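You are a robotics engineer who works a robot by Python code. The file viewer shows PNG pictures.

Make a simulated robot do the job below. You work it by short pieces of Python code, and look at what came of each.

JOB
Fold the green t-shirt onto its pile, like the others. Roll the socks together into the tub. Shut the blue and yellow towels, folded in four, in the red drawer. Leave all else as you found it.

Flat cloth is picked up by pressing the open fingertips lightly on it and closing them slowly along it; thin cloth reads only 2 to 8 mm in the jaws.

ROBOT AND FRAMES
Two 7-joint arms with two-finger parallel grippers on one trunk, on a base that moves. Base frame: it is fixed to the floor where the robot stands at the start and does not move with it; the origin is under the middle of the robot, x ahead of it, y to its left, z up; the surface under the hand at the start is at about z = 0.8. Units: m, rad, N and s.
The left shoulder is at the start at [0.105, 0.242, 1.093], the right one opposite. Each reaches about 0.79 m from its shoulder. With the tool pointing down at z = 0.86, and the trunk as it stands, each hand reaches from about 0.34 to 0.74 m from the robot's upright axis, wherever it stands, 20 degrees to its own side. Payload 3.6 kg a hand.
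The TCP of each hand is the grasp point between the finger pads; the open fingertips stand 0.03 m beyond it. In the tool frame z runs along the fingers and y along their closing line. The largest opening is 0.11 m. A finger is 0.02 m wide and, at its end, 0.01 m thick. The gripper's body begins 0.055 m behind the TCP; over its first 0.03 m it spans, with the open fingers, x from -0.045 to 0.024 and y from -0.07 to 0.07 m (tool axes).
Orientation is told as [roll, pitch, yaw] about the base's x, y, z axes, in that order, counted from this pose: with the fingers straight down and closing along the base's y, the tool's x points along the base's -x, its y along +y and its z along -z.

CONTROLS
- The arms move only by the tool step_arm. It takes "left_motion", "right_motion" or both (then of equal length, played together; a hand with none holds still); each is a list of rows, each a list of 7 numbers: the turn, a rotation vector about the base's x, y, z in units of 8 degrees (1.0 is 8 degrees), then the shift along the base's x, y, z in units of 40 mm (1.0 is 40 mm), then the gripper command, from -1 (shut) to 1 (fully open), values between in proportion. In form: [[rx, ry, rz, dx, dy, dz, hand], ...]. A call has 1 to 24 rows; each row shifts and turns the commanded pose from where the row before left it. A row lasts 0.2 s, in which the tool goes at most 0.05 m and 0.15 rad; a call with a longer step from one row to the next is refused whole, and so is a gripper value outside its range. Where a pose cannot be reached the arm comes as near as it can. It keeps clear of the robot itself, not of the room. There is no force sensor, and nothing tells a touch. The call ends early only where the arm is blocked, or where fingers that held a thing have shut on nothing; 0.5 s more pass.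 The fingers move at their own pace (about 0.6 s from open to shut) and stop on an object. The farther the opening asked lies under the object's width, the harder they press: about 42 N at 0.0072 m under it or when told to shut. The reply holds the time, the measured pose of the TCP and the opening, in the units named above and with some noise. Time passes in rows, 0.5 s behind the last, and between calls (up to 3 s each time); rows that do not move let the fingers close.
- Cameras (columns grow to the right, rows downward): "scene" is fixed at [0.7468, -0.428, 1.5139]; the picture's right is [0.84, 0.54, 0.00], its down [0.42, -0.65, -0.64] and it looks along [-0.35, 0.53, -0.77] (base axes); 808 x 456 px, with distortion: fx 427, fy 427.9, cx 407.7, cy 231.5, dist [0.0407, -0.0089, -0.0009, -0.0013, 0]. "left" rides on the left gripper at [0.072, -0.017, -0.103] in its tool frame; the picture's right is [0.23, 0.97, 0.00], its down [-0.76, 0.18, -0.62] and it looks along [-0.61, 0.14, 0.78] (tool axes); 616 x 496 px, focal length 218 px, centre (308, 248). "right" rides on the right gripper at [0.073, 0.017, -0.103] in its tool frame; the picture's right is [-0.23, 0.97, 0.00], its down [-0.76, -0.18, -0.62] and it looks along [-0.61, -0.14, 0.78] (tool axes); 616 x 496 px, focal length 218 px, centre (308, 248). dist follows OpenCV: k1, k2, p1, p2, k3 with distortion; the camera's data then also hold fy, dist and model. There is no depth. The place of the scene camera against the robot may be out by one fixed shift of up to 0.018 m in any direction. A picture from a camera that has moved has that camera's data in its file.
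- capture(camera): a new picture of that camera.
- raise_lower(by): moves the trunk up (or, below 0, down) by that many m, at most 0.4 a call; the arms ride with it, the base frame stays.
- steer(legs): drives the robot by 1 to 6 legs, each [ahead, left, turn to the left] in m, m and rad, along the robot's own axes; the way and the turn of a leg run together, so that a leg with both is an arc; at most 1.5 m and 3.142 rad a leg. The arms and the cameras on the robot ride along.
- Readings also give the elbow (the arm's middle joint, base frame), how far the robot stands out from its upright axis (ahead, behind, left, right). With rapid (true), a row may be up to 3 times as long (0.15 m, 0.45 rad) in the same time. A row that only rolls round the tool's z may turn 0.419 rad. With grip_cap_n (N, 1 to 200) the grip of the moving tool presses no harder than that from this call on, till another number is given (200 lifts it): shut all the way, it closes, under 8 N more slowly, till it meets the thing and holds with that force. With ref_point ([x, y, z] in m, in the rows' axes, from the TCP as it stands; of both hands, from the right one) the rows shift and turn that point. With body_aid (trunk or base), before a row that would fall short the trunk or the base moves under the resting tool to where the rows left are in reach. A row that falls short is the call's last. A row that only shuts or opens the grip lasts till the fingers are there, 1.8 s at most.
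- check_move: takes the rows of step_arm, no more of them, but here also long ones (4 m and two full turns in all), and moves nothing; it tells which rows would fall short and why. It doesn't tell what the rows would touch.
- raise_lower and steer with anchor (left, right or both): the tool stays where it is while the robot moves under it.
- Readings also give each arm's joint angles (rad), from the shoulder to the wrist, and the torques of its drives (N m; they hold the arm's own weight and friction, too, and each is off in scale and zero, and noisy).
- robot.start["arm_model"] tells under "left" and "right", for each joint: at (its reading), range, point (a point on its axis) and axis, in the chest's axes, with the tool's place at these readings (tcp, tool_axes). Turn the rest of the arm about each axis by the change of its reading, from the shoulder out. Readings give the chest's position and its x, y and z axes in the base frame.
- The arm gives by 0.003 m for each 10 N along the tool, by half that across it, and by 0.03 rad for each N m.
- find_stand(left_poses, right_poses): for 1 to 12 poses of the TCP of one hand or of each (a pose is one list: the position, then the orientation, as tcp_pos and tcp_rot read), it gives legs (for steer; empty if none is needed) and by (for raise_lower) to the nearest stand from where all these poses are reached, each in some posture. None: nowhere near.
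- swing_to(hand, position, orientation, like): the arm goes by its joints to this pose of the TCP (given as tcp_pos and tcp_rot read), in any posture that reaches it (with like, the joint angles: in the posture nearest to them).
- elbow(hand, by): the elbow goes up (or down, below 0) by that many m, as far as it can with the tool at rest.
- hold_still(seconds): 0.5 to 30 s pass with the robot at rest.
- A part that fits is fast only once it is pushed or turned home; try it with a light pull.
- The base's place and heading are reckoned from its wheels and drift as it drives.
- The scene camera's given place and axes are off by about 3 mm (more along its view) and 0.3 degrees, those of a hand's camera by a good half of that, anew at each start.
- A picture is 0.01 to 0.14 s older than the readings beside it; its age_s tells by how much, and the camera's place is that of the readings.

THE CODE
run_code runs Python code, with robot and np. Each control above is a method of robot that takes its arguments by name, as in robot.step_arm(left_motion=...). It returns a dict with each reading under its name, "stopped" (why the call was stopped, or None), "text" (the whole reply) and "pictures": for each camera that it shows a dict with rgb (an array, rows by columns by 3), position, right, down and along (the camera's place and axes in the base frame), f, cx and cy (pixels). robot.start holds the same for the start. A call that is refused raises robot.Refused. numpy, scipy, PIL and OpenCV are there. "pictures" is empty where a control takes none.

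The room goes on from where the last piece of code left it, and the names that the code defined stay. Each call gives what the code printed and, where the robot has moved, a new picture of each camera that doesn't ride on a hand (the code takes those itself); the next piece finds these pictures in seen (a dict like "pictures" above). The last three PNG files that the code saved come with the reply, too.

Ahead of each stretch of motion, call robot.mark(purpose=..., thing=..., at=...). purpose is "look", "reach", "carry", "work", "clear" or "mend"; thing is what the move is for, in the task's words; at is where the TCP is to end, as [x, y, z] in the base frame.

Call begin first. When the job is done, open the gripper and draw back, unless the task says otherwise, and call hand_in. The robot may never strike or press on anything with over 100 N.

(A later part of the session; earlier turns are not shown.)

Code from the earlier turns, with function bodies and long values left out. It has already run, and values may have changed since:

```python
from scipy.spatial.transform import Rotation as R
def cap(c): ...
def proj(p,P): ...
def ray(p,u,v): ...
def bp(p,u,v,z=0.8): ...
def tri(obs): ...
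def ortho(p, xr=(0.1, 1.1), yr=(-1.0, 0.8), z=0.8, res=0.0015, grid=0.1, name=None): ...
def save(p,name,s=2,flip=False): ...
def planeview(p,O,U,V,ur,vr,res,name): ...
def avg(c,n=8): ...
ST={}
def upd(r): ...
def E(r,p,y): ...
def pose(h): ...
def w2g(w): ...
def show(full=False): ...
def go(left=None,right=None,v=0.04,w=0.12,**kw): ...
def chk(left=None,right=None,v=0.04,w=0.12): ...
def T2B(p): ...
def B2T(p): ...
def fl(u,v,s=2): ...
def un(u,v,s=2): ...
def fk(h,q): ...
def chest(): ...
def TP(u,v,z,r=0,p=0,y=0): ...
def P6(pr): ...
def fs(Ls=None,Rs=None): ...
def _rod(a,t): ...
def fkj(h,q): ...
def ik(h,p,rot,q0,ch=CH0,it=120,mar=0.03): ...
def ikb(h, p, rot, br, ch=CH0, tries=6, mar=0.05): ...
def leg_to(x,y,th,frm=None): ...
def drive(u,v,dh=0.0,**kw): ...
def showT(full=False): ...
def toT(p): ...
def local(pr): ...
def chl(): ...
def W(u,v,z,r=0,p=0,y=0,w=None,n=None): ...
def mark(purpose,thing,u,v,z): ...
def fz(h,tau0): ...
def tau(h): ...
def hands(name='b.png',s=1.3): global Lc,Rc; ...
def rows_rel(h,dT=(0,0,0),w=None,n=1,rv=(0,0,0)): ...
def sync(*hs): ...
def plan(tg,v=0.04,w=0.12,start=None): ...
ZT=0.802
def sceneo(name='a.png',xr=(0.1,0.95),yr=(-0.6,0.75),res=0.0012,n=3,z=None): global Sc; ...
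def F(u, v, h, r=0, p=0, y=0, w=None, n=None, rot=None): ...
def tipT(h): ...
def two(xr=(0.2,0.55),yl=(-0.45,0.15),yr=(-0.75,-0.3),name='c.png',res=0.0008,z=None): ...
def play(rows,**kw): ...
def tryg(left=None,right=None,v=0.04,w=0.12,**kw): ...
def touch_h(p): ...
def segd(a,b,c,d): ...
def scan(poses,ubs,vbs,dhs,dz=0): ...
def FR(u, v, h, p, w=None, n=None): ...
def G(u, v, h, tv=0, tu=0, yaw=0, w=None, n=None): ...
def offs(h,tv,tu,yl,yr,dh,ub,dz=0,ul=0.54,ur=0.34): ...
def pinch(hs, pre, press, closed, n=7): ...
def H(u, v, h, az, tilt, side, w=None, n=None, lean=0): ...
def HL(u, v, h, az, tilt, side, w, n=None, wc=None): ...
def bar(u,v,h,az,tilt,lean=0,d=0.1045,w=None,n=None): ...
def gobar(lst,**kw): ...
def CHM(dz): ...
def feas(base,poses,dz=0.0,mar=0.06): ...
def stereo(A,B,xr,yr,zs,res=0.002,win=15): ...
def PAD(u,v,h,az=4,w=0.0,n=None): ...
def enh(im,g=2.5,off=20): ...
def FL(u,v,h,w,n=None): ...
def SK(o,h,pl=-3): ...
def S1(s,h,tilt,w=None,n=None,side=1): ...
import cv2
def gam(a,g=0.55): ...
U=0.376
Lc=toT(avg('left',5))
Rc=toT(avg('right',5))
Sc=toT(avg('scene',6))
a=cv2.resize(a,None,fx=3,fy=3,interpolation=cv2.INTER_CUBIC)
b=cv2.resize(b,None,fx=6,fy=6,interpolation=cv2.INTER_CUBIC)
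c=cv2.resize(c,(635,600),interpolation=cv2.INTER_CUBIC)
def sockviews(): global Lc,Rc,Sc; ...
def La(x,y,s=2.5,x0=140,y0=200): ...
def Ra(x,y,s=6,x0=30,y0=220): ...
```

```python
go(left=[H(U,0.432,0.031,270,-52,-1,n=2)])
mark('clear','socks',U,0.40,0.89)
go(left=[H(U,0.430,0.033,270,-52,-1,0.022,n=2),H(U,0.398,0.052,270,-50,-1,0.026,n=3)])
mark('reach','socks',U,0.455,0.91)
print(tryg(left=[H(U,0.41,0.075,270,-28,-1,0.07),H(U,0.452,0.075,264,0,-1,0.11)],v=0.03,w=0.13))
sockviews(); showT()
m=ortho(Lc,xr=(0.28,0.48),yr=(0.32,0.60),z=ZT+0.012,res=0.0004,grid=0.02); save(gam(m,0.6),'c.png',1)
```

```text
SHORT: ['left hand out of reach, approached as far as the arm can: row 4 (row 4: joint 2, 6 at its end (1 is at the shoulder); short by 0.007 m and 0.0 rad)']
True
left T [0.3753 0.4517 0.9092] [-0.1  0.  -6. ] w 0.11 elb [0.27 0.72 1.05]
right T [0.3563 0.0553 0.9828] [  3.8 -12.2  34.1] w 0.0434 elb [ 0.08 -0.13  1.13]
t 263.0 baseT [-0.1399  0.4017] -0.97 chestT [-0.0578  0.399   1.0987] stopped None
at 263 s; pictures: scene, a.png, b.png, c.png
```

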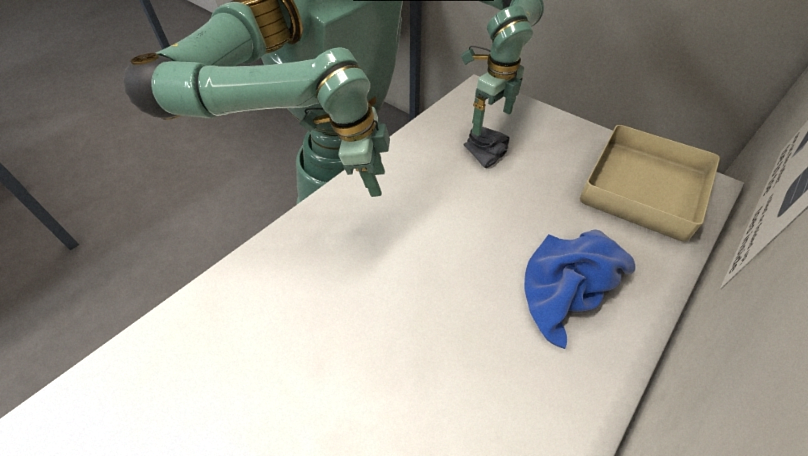

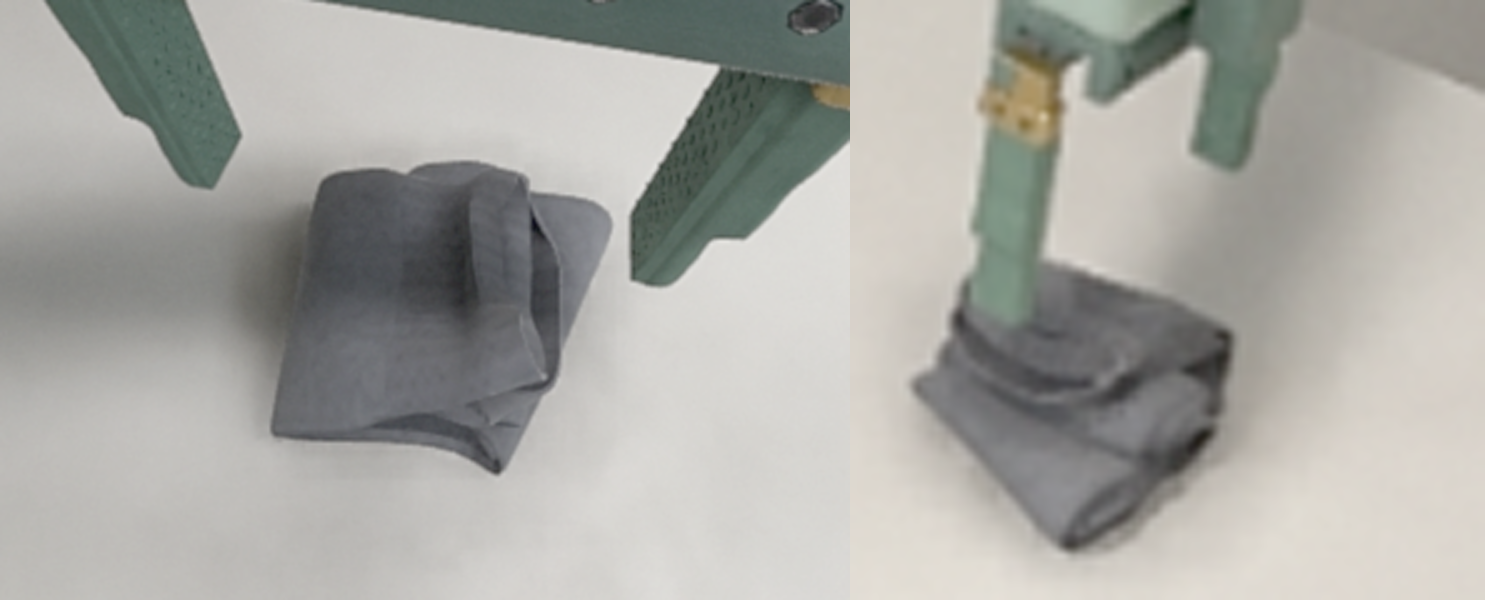

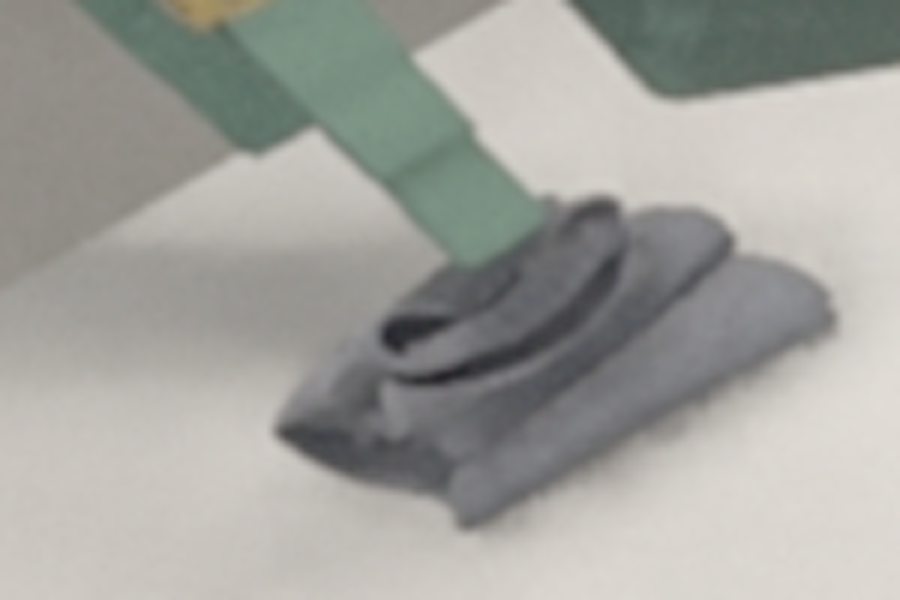

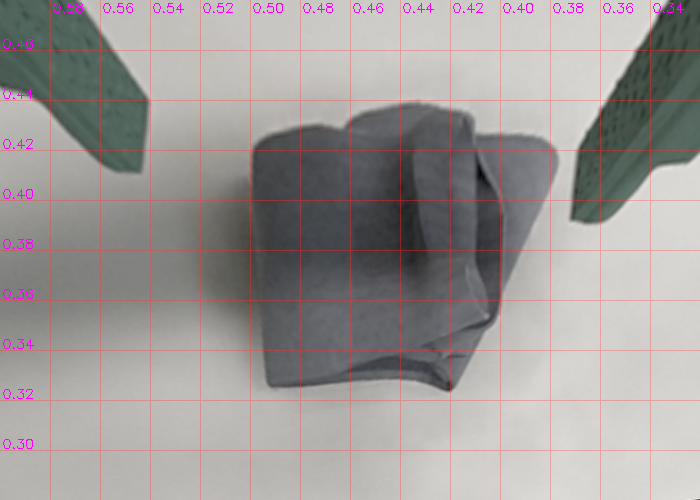

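```python
im=sceneo(None,xr=(0.55,0.95),yr=(0.35,0.78),res=0.0007,z=ZT+0.065)
im2=ortho(Sc,xr=(0.55,0.95),yr=(0.35,0.78),z=ZT+0.003,res=0.0007,grid=0.05)
save(np.hstack([im,im2]),'a.png',1)
for ub in(-0.065,-0.05):
  for uu in (0.71,0.73,0.75):
    print(ub,uu,[ (p,[int(feas((ub,0.42,0),{'left':F(uu,0.555,h,0,p,0)})[0]) for h in (0.02,0.12)]) for p in (-15,-20,-25,-30,-35)])
print({k:v for k,v in ST.items() if 'stand' in k or 'out' in k})
```

```text
-0.065 0.71 [(-15, [0, 0]), (-20, [0, 0]), (-25, [1, 1]), (-30, [1, 1]), (-35, [1, 1])]
-0.065 0.73 [(-15, [0, 0]), (-20, [0, 0]), (-25, [0, 0]), (-30, [1, 1]), (-35, [1, 1])]
-0.065 0.75 [(-15, [0, 0]), (-20, [0, 0]), (-25, [0, 0]), (-30, [0, 0]), (-35, [1, 1])]
-0.05 0.71 [(-15, [0, 0]), (-20, [1, 1]), (-25, [1, 1]), (-30, [1, 1]), (-35, [1, 1])]
-0.05 0.73 [(-15, [0, 0]), (-20, [0, 0]), (-25, [1, 1]), (-30, [1, 1]), (-35, [1, 1])]
-0.05 0.75 [(-15, [0, 0]), (-20, [0, 0]), (-25, [0, 0]), (-30, [1, 1]), (-35, [1, 1])]
{'stands out': [0.58, 0.31, 0.39, 0.59], "left joints allow a turn about the tool's z of": [5.236, -1.92], "right joints allow a turn about the tool's z of": [2.618, -4.189], 'left hand out of reach, approached as far as the arm can': 'row 4 (row 4: joint 2, 6 at its end (1 is at the shoulder); short by 0.007 m and 0.0 rad)'}
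at 263 s; pictures: a.png
```

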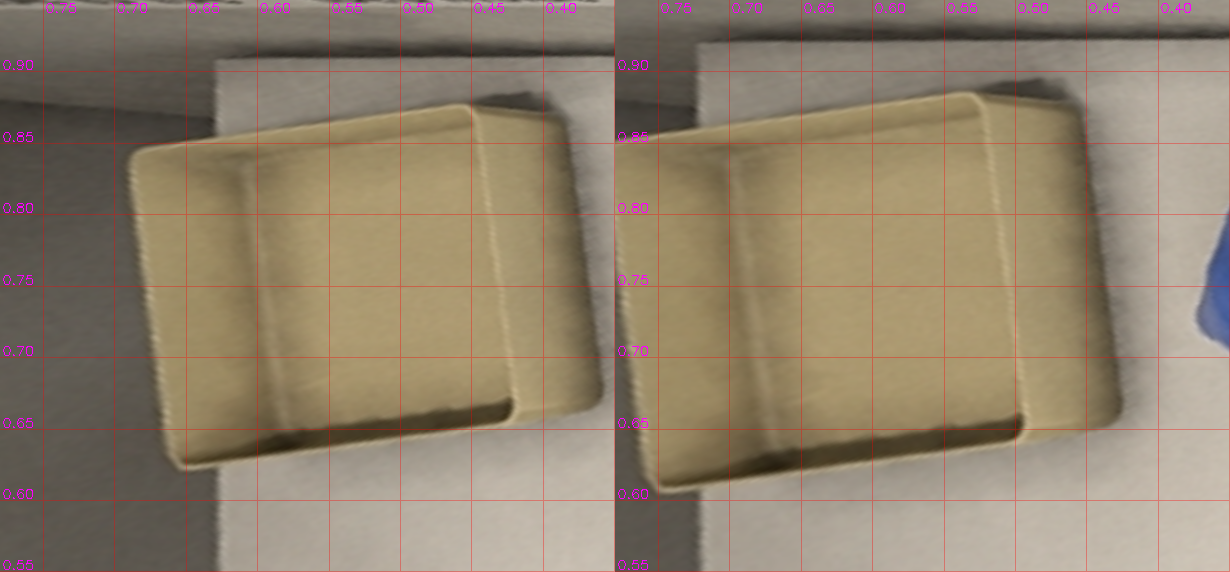

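```python
mark('reach','socks',0.378,0.448,0.833)
print(tryg(left=[F(0.376,0.448,0.045,0,-16,-10,0.11),F(0.378,0.448,0.02,0,-24,-10,0.11),F(0.380,0.448,0.007,0,-25,-10,0.11,n=2)],v=0.02,w=0.1))
hands('h.png',1.3); showT(); print(touch_h(-25),tipT('left'))
```

```text
True
left T [0.3672 0.4504 0.8382] [  0.1 -25.1 -10.3] w 0.11 elb [0.23 0.74 0.97]
right T [0.3564 0.0555 0.9828] [  3.8 -12.2  34.1] w 0.0434 elb [ 0.08 -0.13  1.13]
t 264.8 baseT [-0.1398  0.4016] -0.97 chestT [-0.0575  0.3991  1.0979] stopped None
0.004226182617406995 [0.3798 0.4482 0.007 ]
at 265 s; pictures: scene, h.png
```

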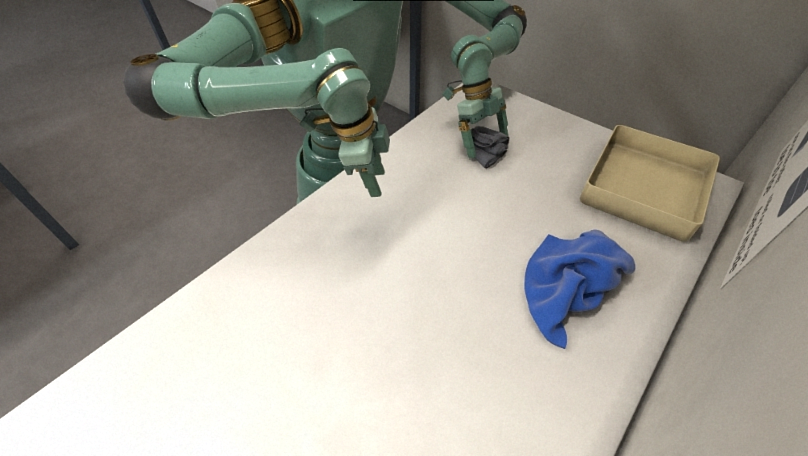

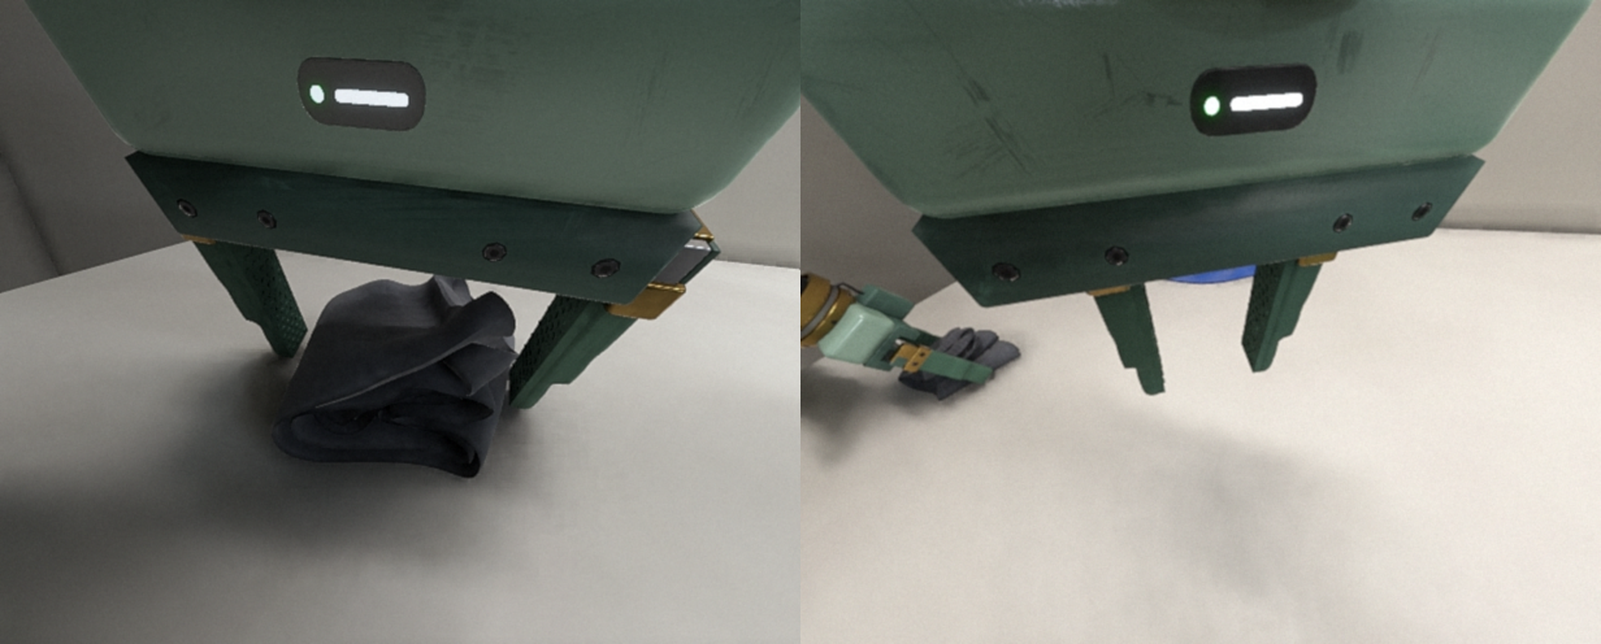

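```python
go(left=[F(0.380,0.448,0.006,0,-25,-10,0.036,n=7)],grip_cap_n=15)
hands('h.png',1.3); showT()
a=gam(Lc['rgb'][::-1,::-1][190:400,170:450]); save(a,'a.png',3)
```

```text
left T [0.3674 0.4507 0.8378] [  0.  -25.3 -10.3] w 0.0357 elb [0.23 0.75 0.96]
right T [0.3563 0.0555 0.9828] [  3.8 -12.2  34.1] w 0.0434 elb [ 0.08 -0.13  1.13]
t 274.9 baseT [-0.1398  0.4016] -0.97 chestT [-0.0577  0.3991  1.0979] stopped None
at 275 s; pictures: scene, h.png, a.png
```

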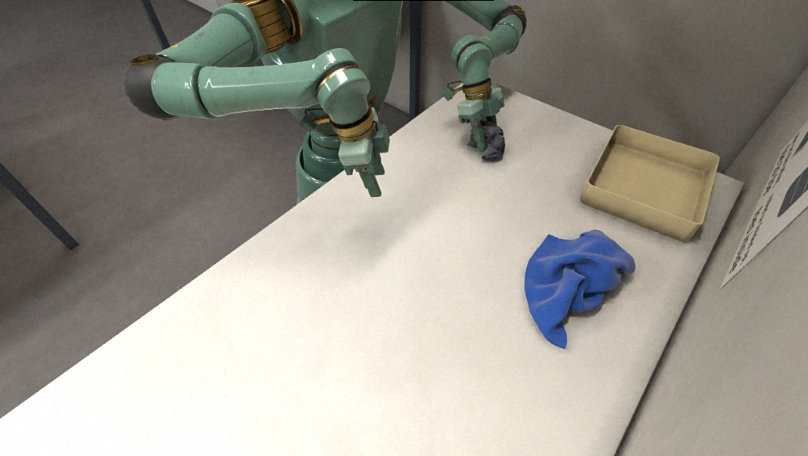

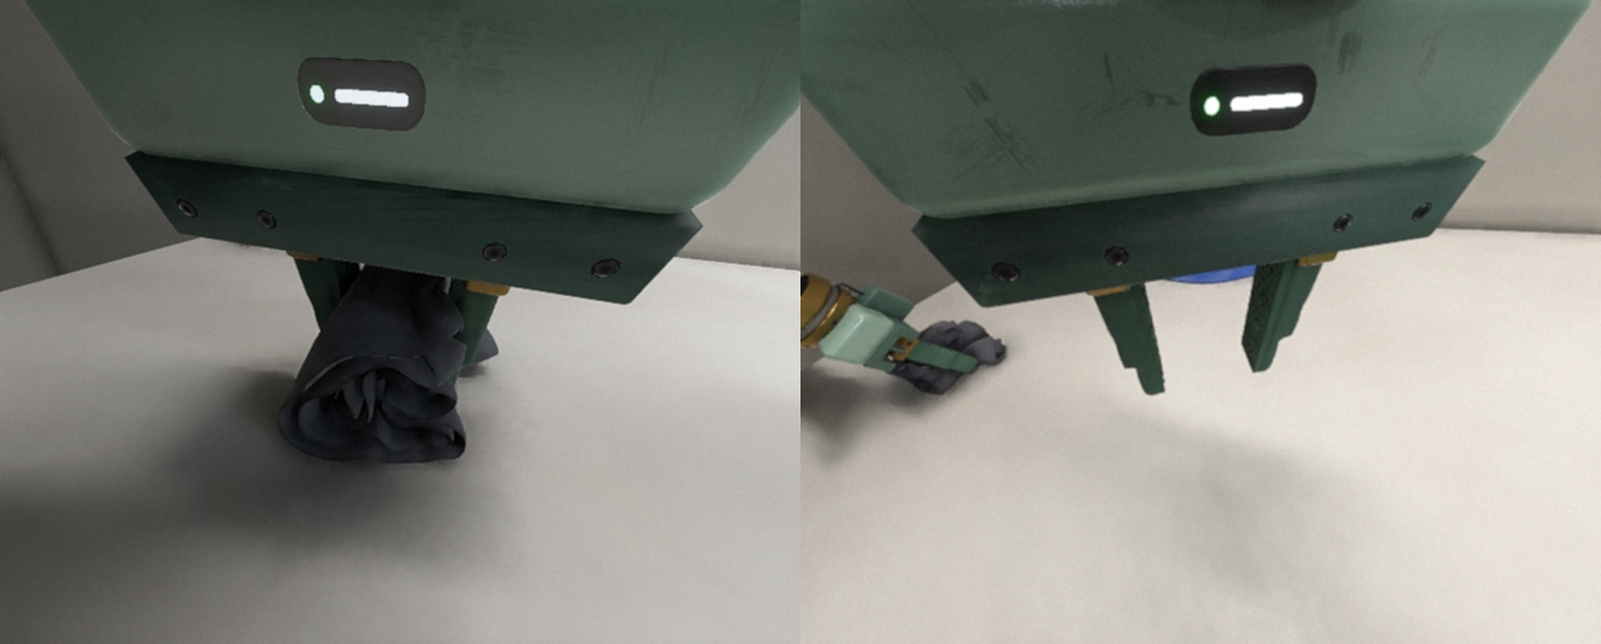

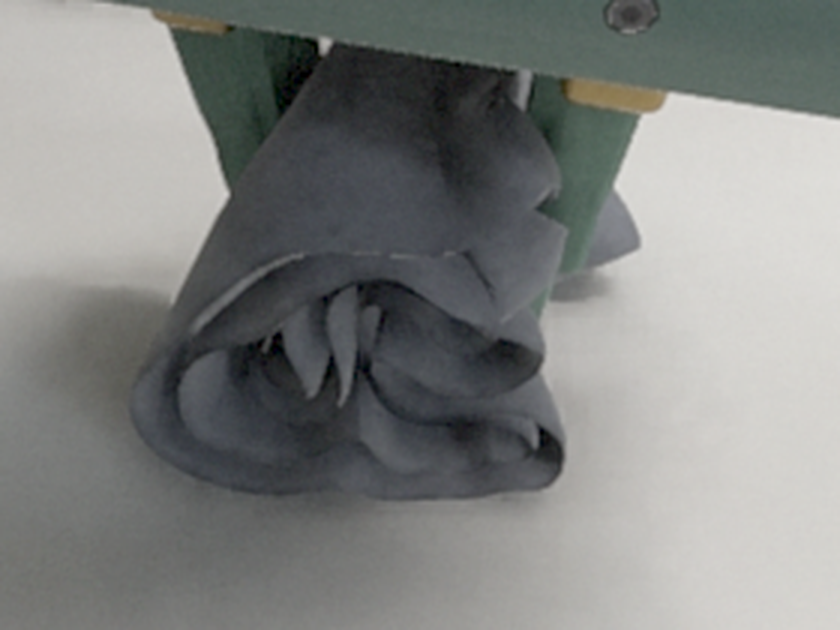

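```python
go(left=[F(0.380,0.448,0.006,0,-25,-10,0.0,n=1)],grip_cap_n=15)
print(ST['left_width'],ST['time'])
mark('carry','socks',0.70,0.55,0.85)
print(tryg(left=[F(0.39,0.452,0.05,0,-25,-8),F(0.47,0.49,0.115,0,-27,-4)],v=0.03))
hands('h.png',1.3); showT()
a=gam(Lc['rgb'][::-1,::-1][190:400,170:450]); save(a,'a.png',3)
```

```text
0.0242 277.1
True
left T [0.4563 0.4915 0.9457] [ -0.  -27.   -4.4] w 0.0229 elb [0.25 0.75 1.03]
right T [0.3563 0.0555 0.9828] [  3.8 -12.2  34.1] w 0.0434 elb [ 0.08 -0.13  1.13]
t 279.6 baseT [-0.1399  0.4016] -0.97 chestT [-0.0575  0.3991  1.0979] stopped None
at 280 s; pictures: scene, h.png, a.png
```

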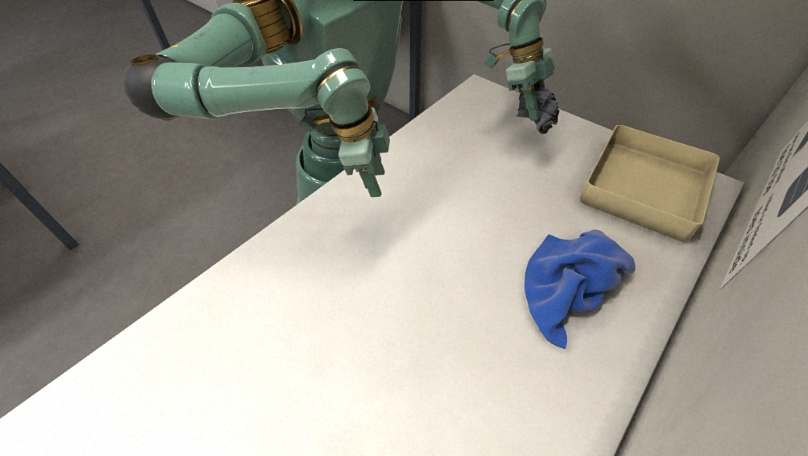

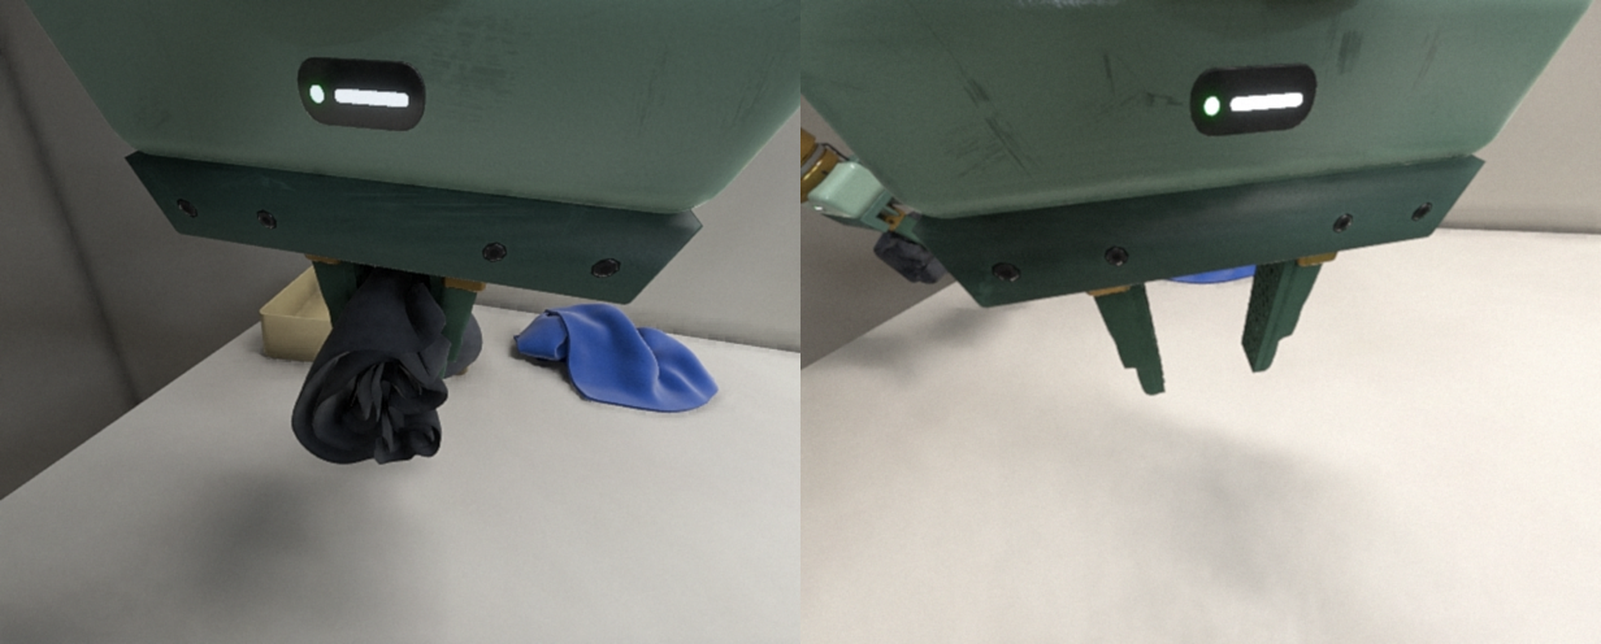

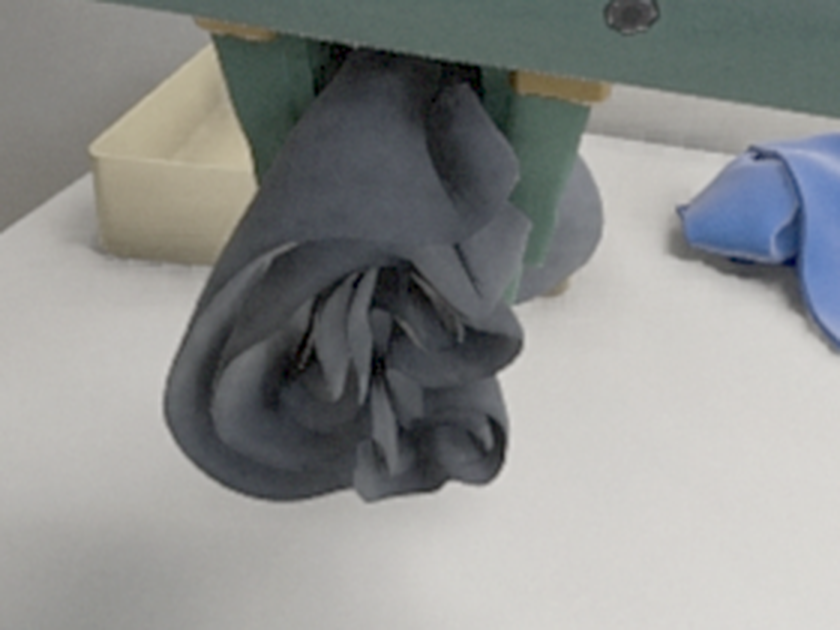

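```python
print('tub base near-left',bp(Lc,*fl(266,357,1.3),ZT), 'rim',bp(Lc,*fl(262,316,1.3),ZT+0.065))
print('A',bp(Lc,*fl(588,399,1.3),ZT+0.003))
im=sceneo(None,xr=(0.58,0.93),yr=(0.0,0.45),res=0.0005,z=ZT+0.005,n=8)
save(gam(im,0.8),'a.png',1)
Lc=toT(avg('left',6)); save(gam(Lc['rgb'][::-1,::-1][215:335,380:570],0.8),'b.png',6)
save(gam(Sc['rgb'][215:360,510:650],0.8),'c.png',6)
for vb in (0.22,0.26,0.3,0.34):
    print(vb,[(p,int(feas((-0.065,vb,0),{'left':F(0.712,0.55,0.015,0,p,0)})[0])) for p in (-22,-25,-28,-31)])
```

```text
tub base near-left [0.621  0.6635 0.802 ] rim [0.6036 0.6515 0.867 ]
A [0.6368 0.2737 0.805 ]
0.22 [(-22, 1), (-25, 1), (-28, 1), (-31, 1)]
0.26 [(-22, 1), (-25, 1), (-28, 1), (-31, 1)]
0.3 [(-22, 1), (-25, 1), (-28, 1), (-31, 1)]
0.34 [(-22, 1), (-25, 1), (-28, 1), (-31, 1)]
at 280 s; pictures: a.png, b.png, c.png
```

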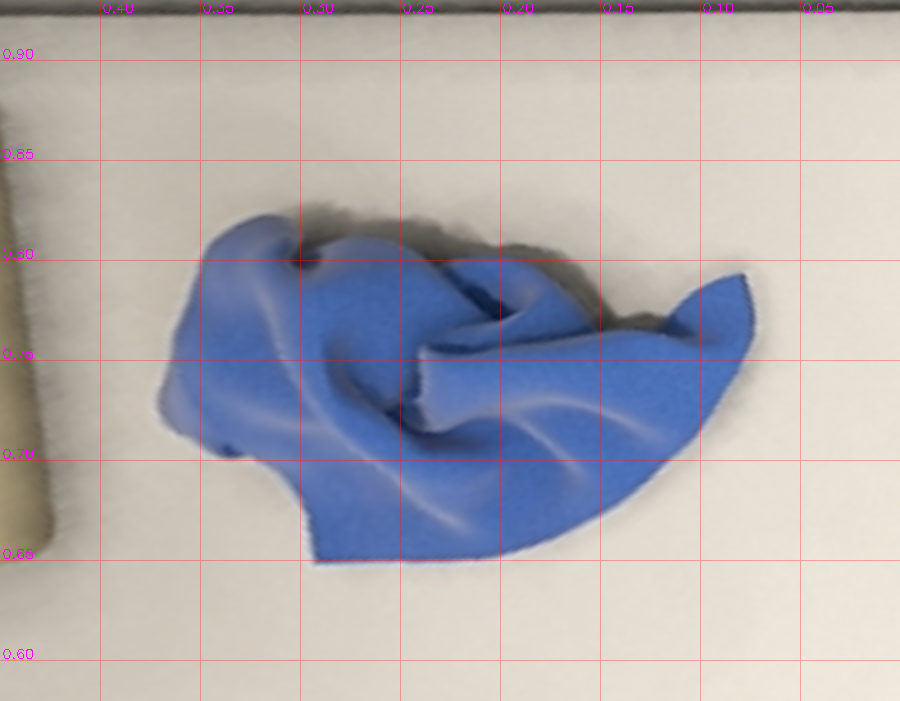

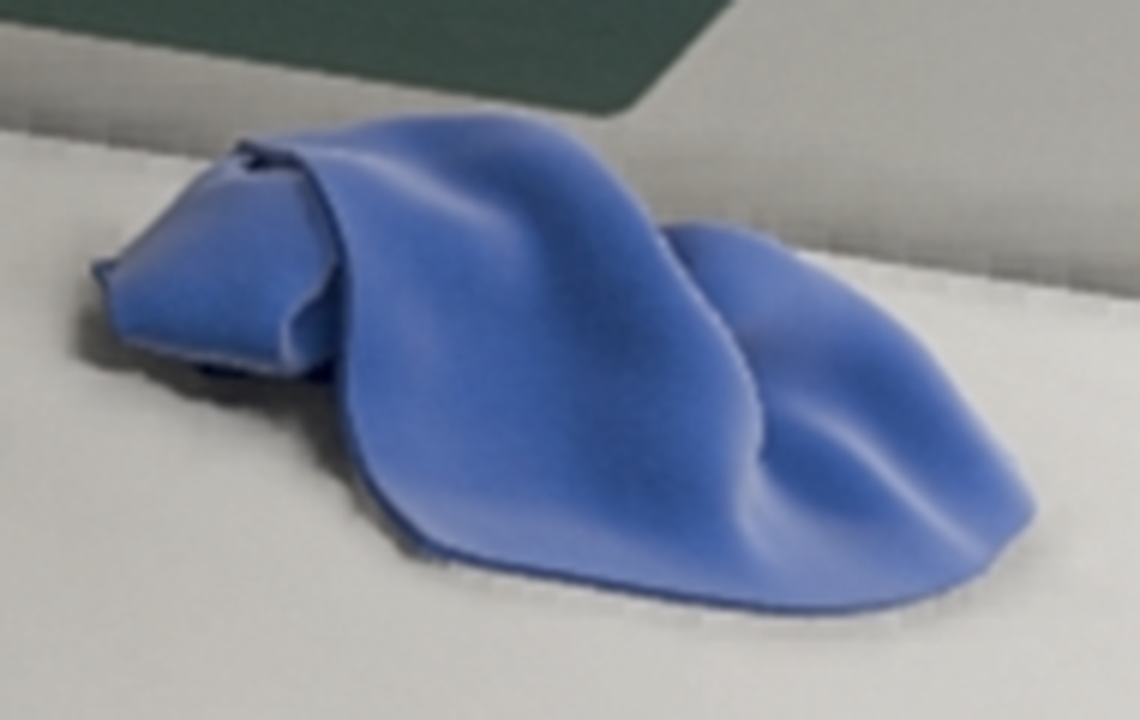

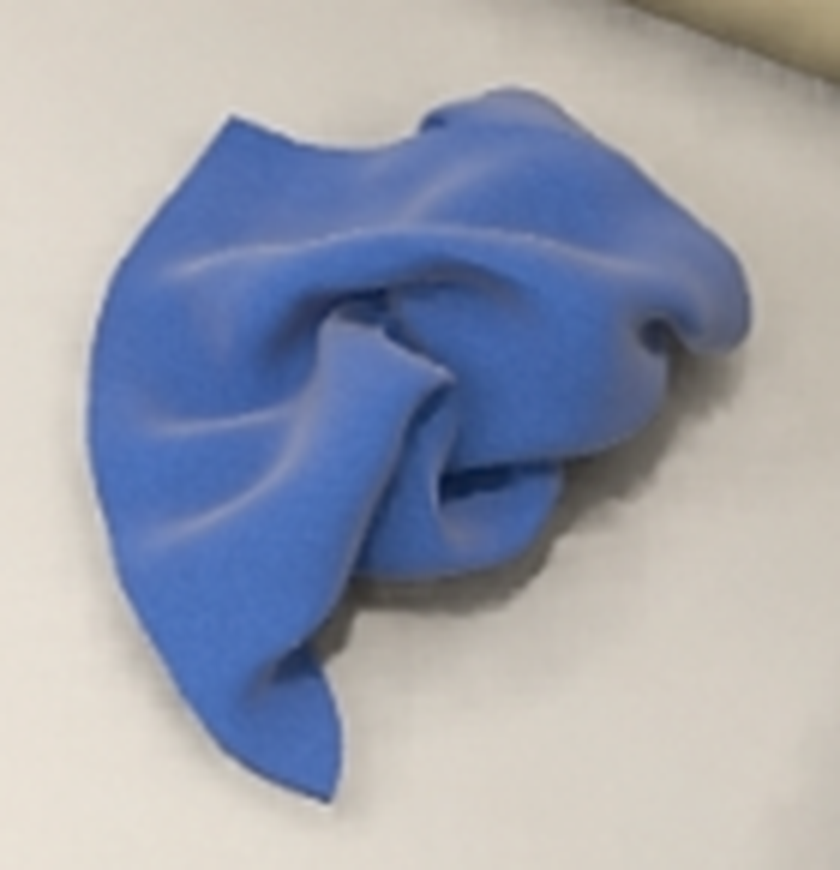

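```python
B1=(-0.066,0.17,-10)
print([ (p,int(feas(B1,{'left':F(0.712,0.55,0.012,0,p,6)})[0])) for p in (-18,-22,-25)], [(t,int(feas(B1,{'left':H(0.648,0.258,0.0,0,t,1)})[0]),int(feas(B1,{'left':H(0.648,0.258,0.0,0,t,-1)})[0])) for t in (0,5,10)], feas(B1,{'left':F(0.47,0.49,0.115,0,-27,-4)})[0])
mark('carry','socks',0.70,0.55,0.85)
r=drive(*B1,anchor='left'); sync(); showT()
print(tryg(left=[F(0.60,0.53,0.125,0,-25,3),F(0.705,0.55,0.105,0,-25,6)],v=0.035))
hands('h.png',1.3); showT()
```

```text
[(-18, 1), (-22, 1), (-25, 1)] [(0, 1, 1), (5, 1, 1), (10, 1, 1)] True
left T [0.4587 0.4869 0.9457] [  0.3 -26.9  -4.5] w 0.0229 elb [0.16 0.69 1.1 ]
right T [ 0.3719 -0.2546  0.983 ] [  3.8 -12.2  25.2] w 0.0434 elb [ 0.08 -0.39  1.13]
t 285.4 baseT [-0.0709  0.1646] -10.08 chestT [0.0161 0.1493 1.0985] stopped None
True
left T [0.6935 0.548  0.9357] [  0.3 -25.    5.8] w 0.0226 elb [0.33 0.56 1.05]
right T [ 0.3722 -0.2549  0.9826] [  3.8 -12.1  25.2] w 0.0434 elb [ 0.08 -0.39  1.13]
t 287.6 baseT [-0.0711  0.1647] -10.08 chestT [0.0164 0.1489 1.0984] stopped None
at 290 s; pictures: scene, h.png
```

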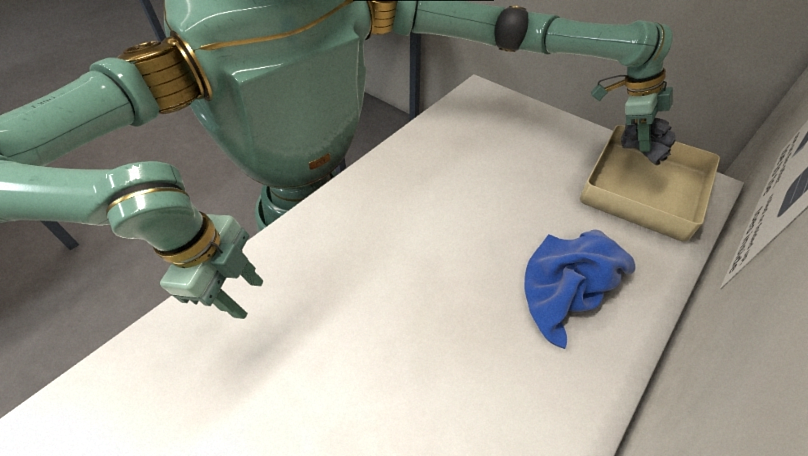

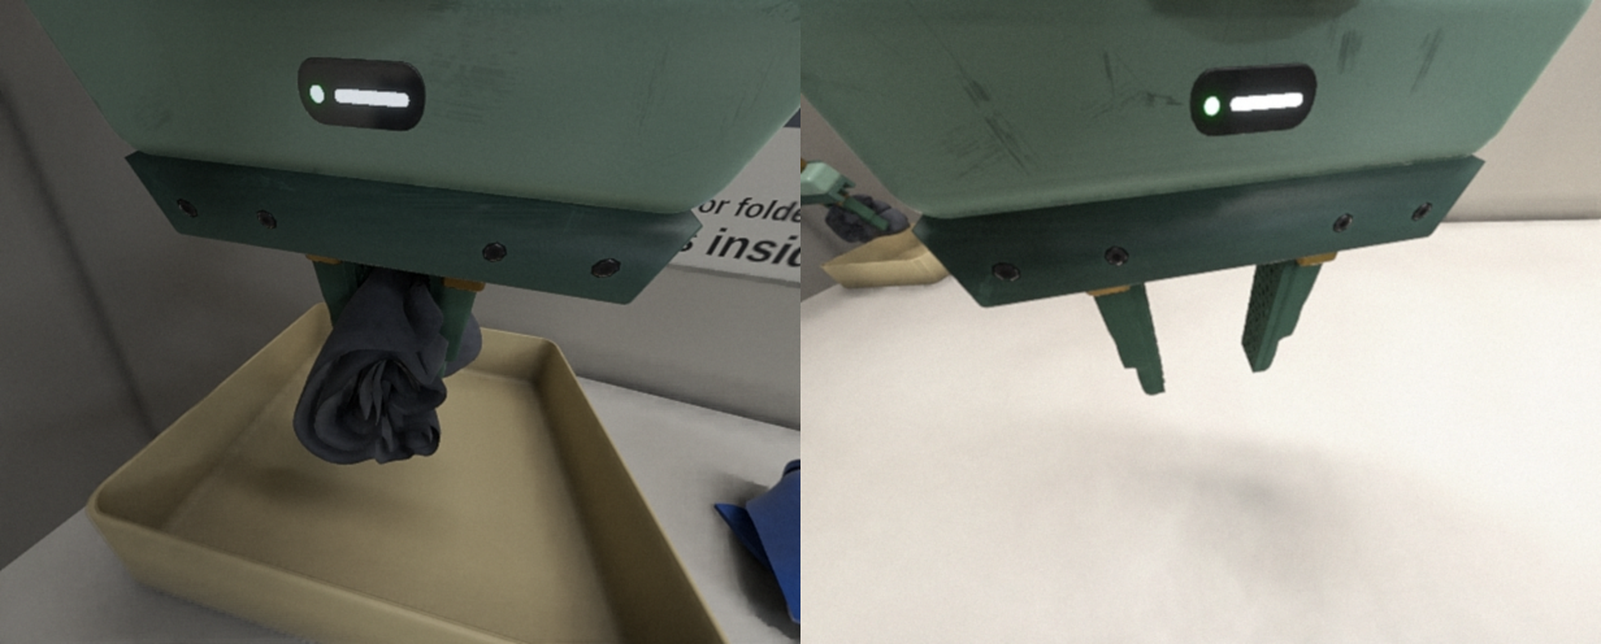

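```python
for z in (0.06,0.065,0.07):
    print(z,[bp(Lc,*fl(x,y,1.3),ZT+z).round(3) for x,y in [(110,524),(300,585),(470,636),(552,342),(724,640)]])
print('base',[bp(Lc,*fl(x,y,1.3),ZT).round(3) for x,y in [(150,588),(280,640)]])
def campos(wp,h='left'):
    c=np.array([0.072,-0.017,-0.103]) if h=='left' else np.array([0.073,0.017,-0.103])
    Rm=wp[1]*R.from_euler('y',np.pi); return B2T(wp[0]+Rm.apply(c))
print(Lc['position'],campos(F(0.705,0.55,0.105,0,-25,6)))
for p in(-18,-20,-25):
  for uu in (0.70,0.715): print(p,uu,campos(F(uu,0.55,0.016,0,p,6)).round(3)-[0,0,ZT],feas((-0.071,0.165,-10),{'left':F(uu,0.55,0.016,0,p,6)})[0])
Sc=toT(avg('scene',6)); save(gam(Sc['rgb'][40:250,560:740],0.8),'a.png',4)
```

```text
0.06 [array([0.616, 0.642, 0.862]), array([0.626, 0.558, 0.862]), array([0.633, 0.496, 0.862]), array([0.88 , 0.433, 0.862]), array([0.663, 0.407, 0.862])]
0.065 [array([0.615, 0.638, 0.867]), array([0.624, 0.557, 0.867]), array([0.632, 0.497, 0.867]), array([0.87 , 0.436, 0.867]), array([0.661, 0.411, 0.867])]
0.07 [array([0.614, 0.633, 0.872]), array([0.623, 0.555, 0.872]), array([0.63 , 0.498, 0.872]), array([0.859, 0.439, 0.872]), array([0.658, 0.415, 0.872])]
base [array([0.616, 0.645, 0.802]), array([0.623, 0.571, 0.802])]
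[0.5861 0.5196 1.0001] [0.586  0.5204 0.9991]
-18 0.7 [0.593 0.522 0.122] True
-18 0.715 [0.608 0.522 0.122] True
-20 0.7 [0.589 0.521 0.118] True
-20 0.715 [0.604 0.521 0.118] True
-25 0.7 [0.581 0.52  0.108] True
-25 0.715 [0.596 0.52  0.108] True
at 290 s; pictures: a.png
```

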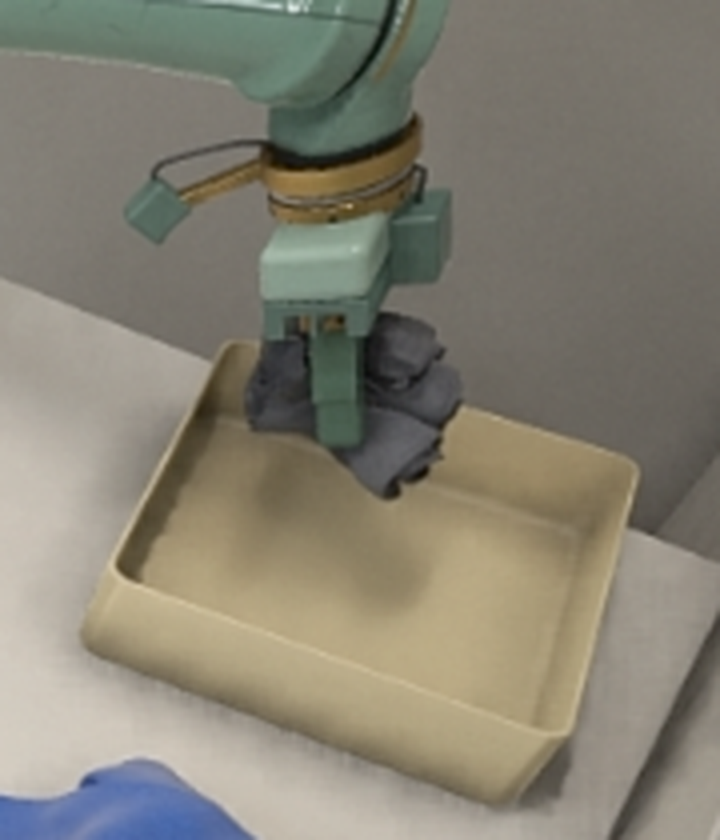

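```python
print(tryg(left=[F(0.714,0.54,0.04,0,-25,6),F(0.715,0.54,0.015,0,-25,6,n=3)],v=0.025))
mark('clear','socks',0.66,0.50,0.96)
go(left=[F(0.715,0.54,0.015,0,-25,6,0.028,n=1),F(0.715,0.54,0.015,0,-25,6,0.085,n=5)],grip_cap_n=200)
hands('h.png',1.3); showT()
Sc=toT(avg('scene',6)); save(gam(Sc['rgb'][60:250,560:740],0.7),'a.png',4)
save(gam(Lc['rgb'][::-1,::-1][190:400,170:450]),'b.png',3)
```

```text
True
left T [0.7021 0.5387 0.8464] [  0.2 -25.    5.9] w 0.0853 elb [0.33 0.55 1.01]
right T [ 0.372  -0.2547  0.9828] [  3.8 -12.2  25.2] w 0.0434 elb [ 0.08 -0.39  1.13]
t 293.3 baseT [-0.071   0.1647] -10.08 chestT [0.0162 0.149  1.0984] stopped None
at 294 s; pictures: scene, h.png, a.png, b.png
```

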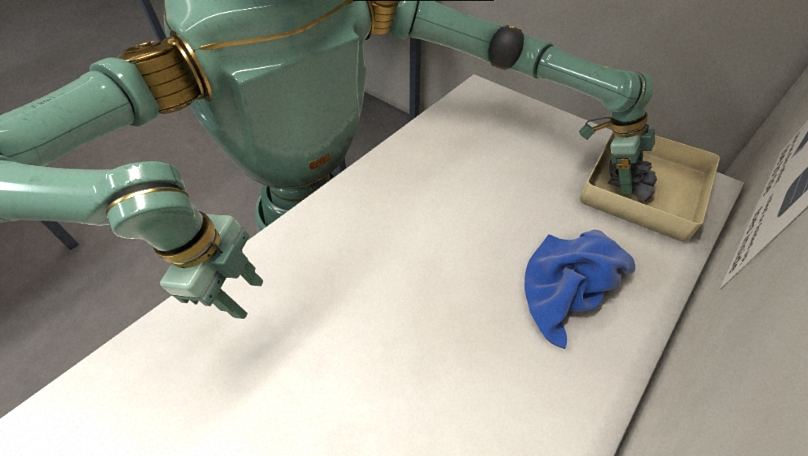

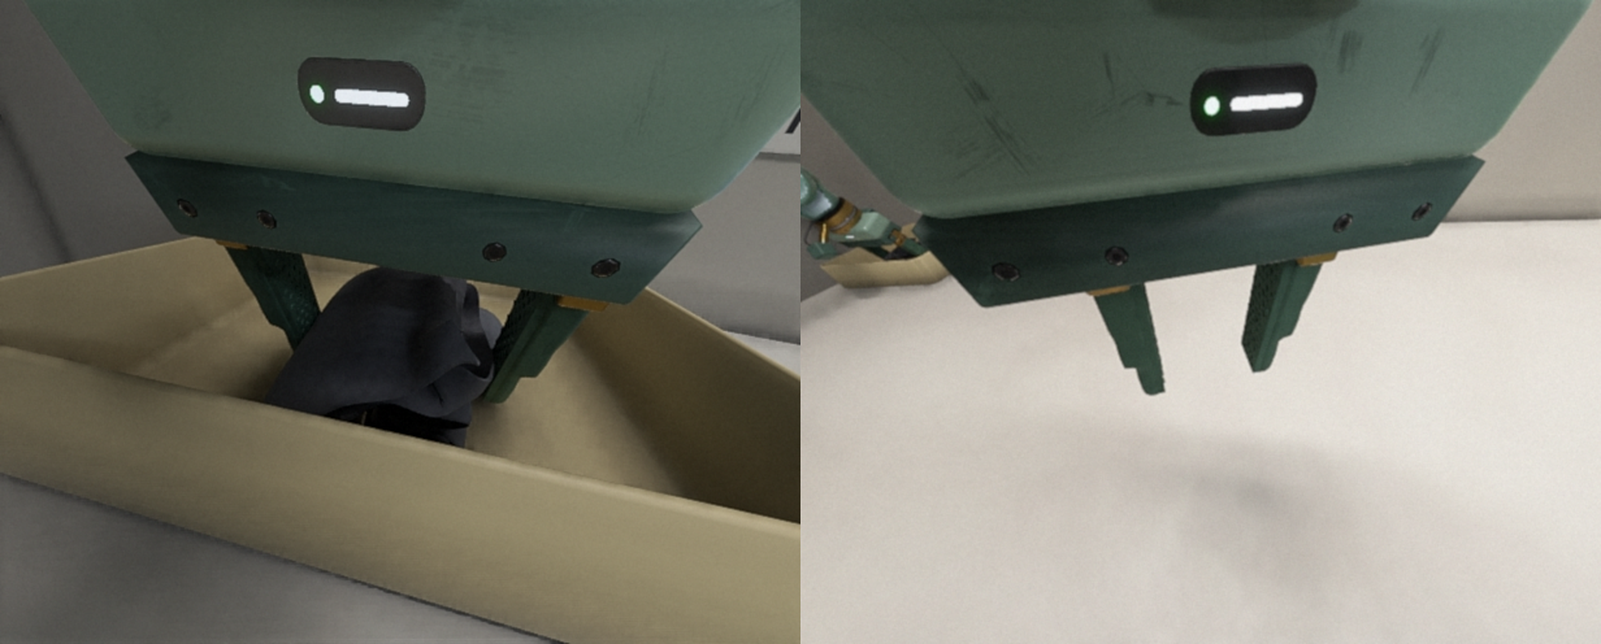

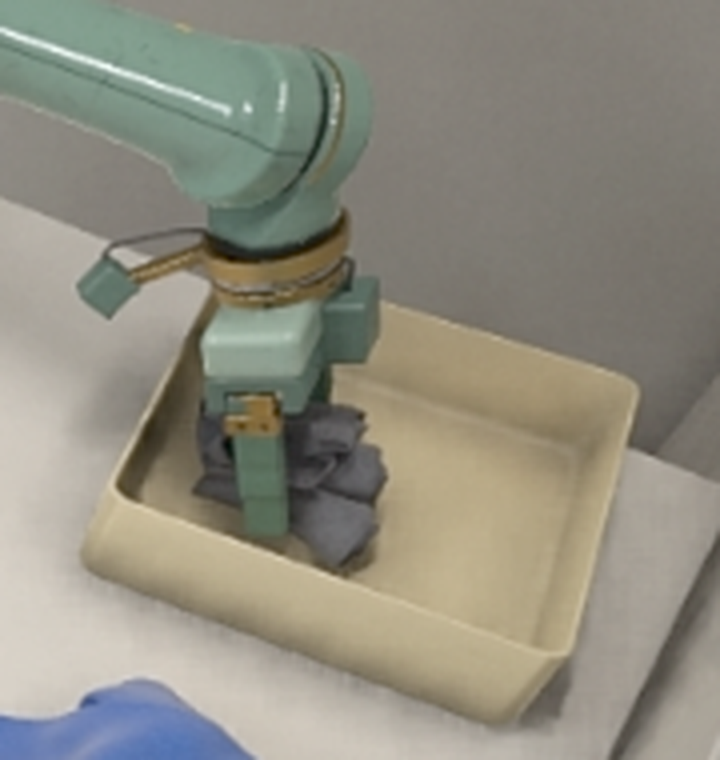

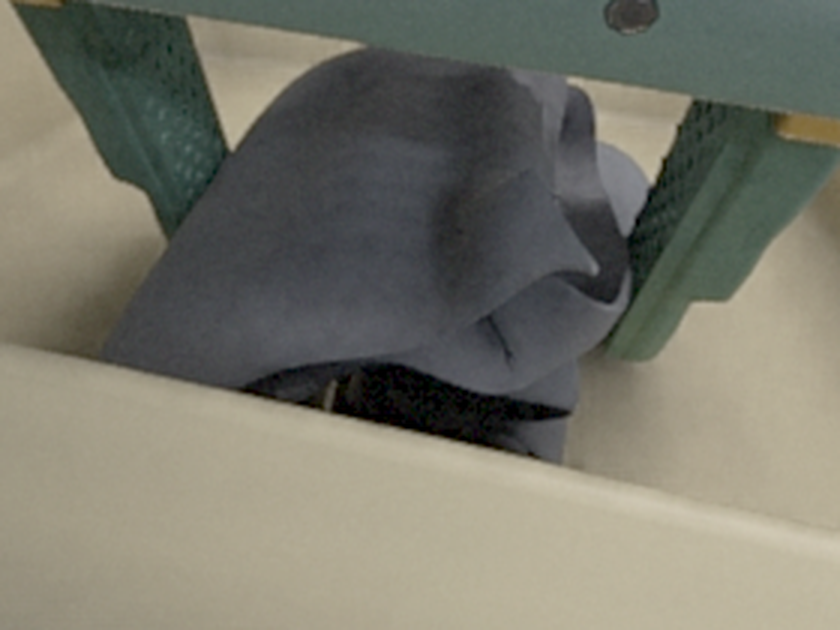

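```python
print(tryg(left=[F(0.712,0.54,0.025,0,-25,6,0.105,n=2),F(0.69,0.535,0.115,0,-22,0,0.105)],v=0.03))
hands('h.png',1.3)
L1=Lc; save(gam(Lc['rgb'][::-1,::-1][190:440,150:480]),'b.png',3)
mark('reach','blue towel',0.648,0.258,0.90)
print(tryg(left=[F(0.64,0.42,0.125,0,-12,-45,0.07),H(0.635,0.275,0.075,0,6,1,0.045)],v=0.04,w=0.14))
hands('h.png',1.3); showT()
m=ortho(Lc,xr=(0.55,0.85),yr=(0.02,0.42),z=ZT+0.003,res=0.0005,grid=0.05); save(gam(m,0.8),'c.png',1)
```

```text
True
True
left T [0.6322 0.2746 0.9081] [  6.1   0.3 -90. ] w 0.0453 elb [0.38 0.44 1.03]
right T [ 0.3722 -0.2547  0.9828] [  3.8 -12.1  25.2] w 0.0434 elb [ 0.08 -0.39  1.13]
t 298.1 baseT [-0.071   0.1647] -9.97 chestT [0.0163 0.149  1.0985] stopped None
at 298 s; pictures: scene, b.png, h.png, c.png
```

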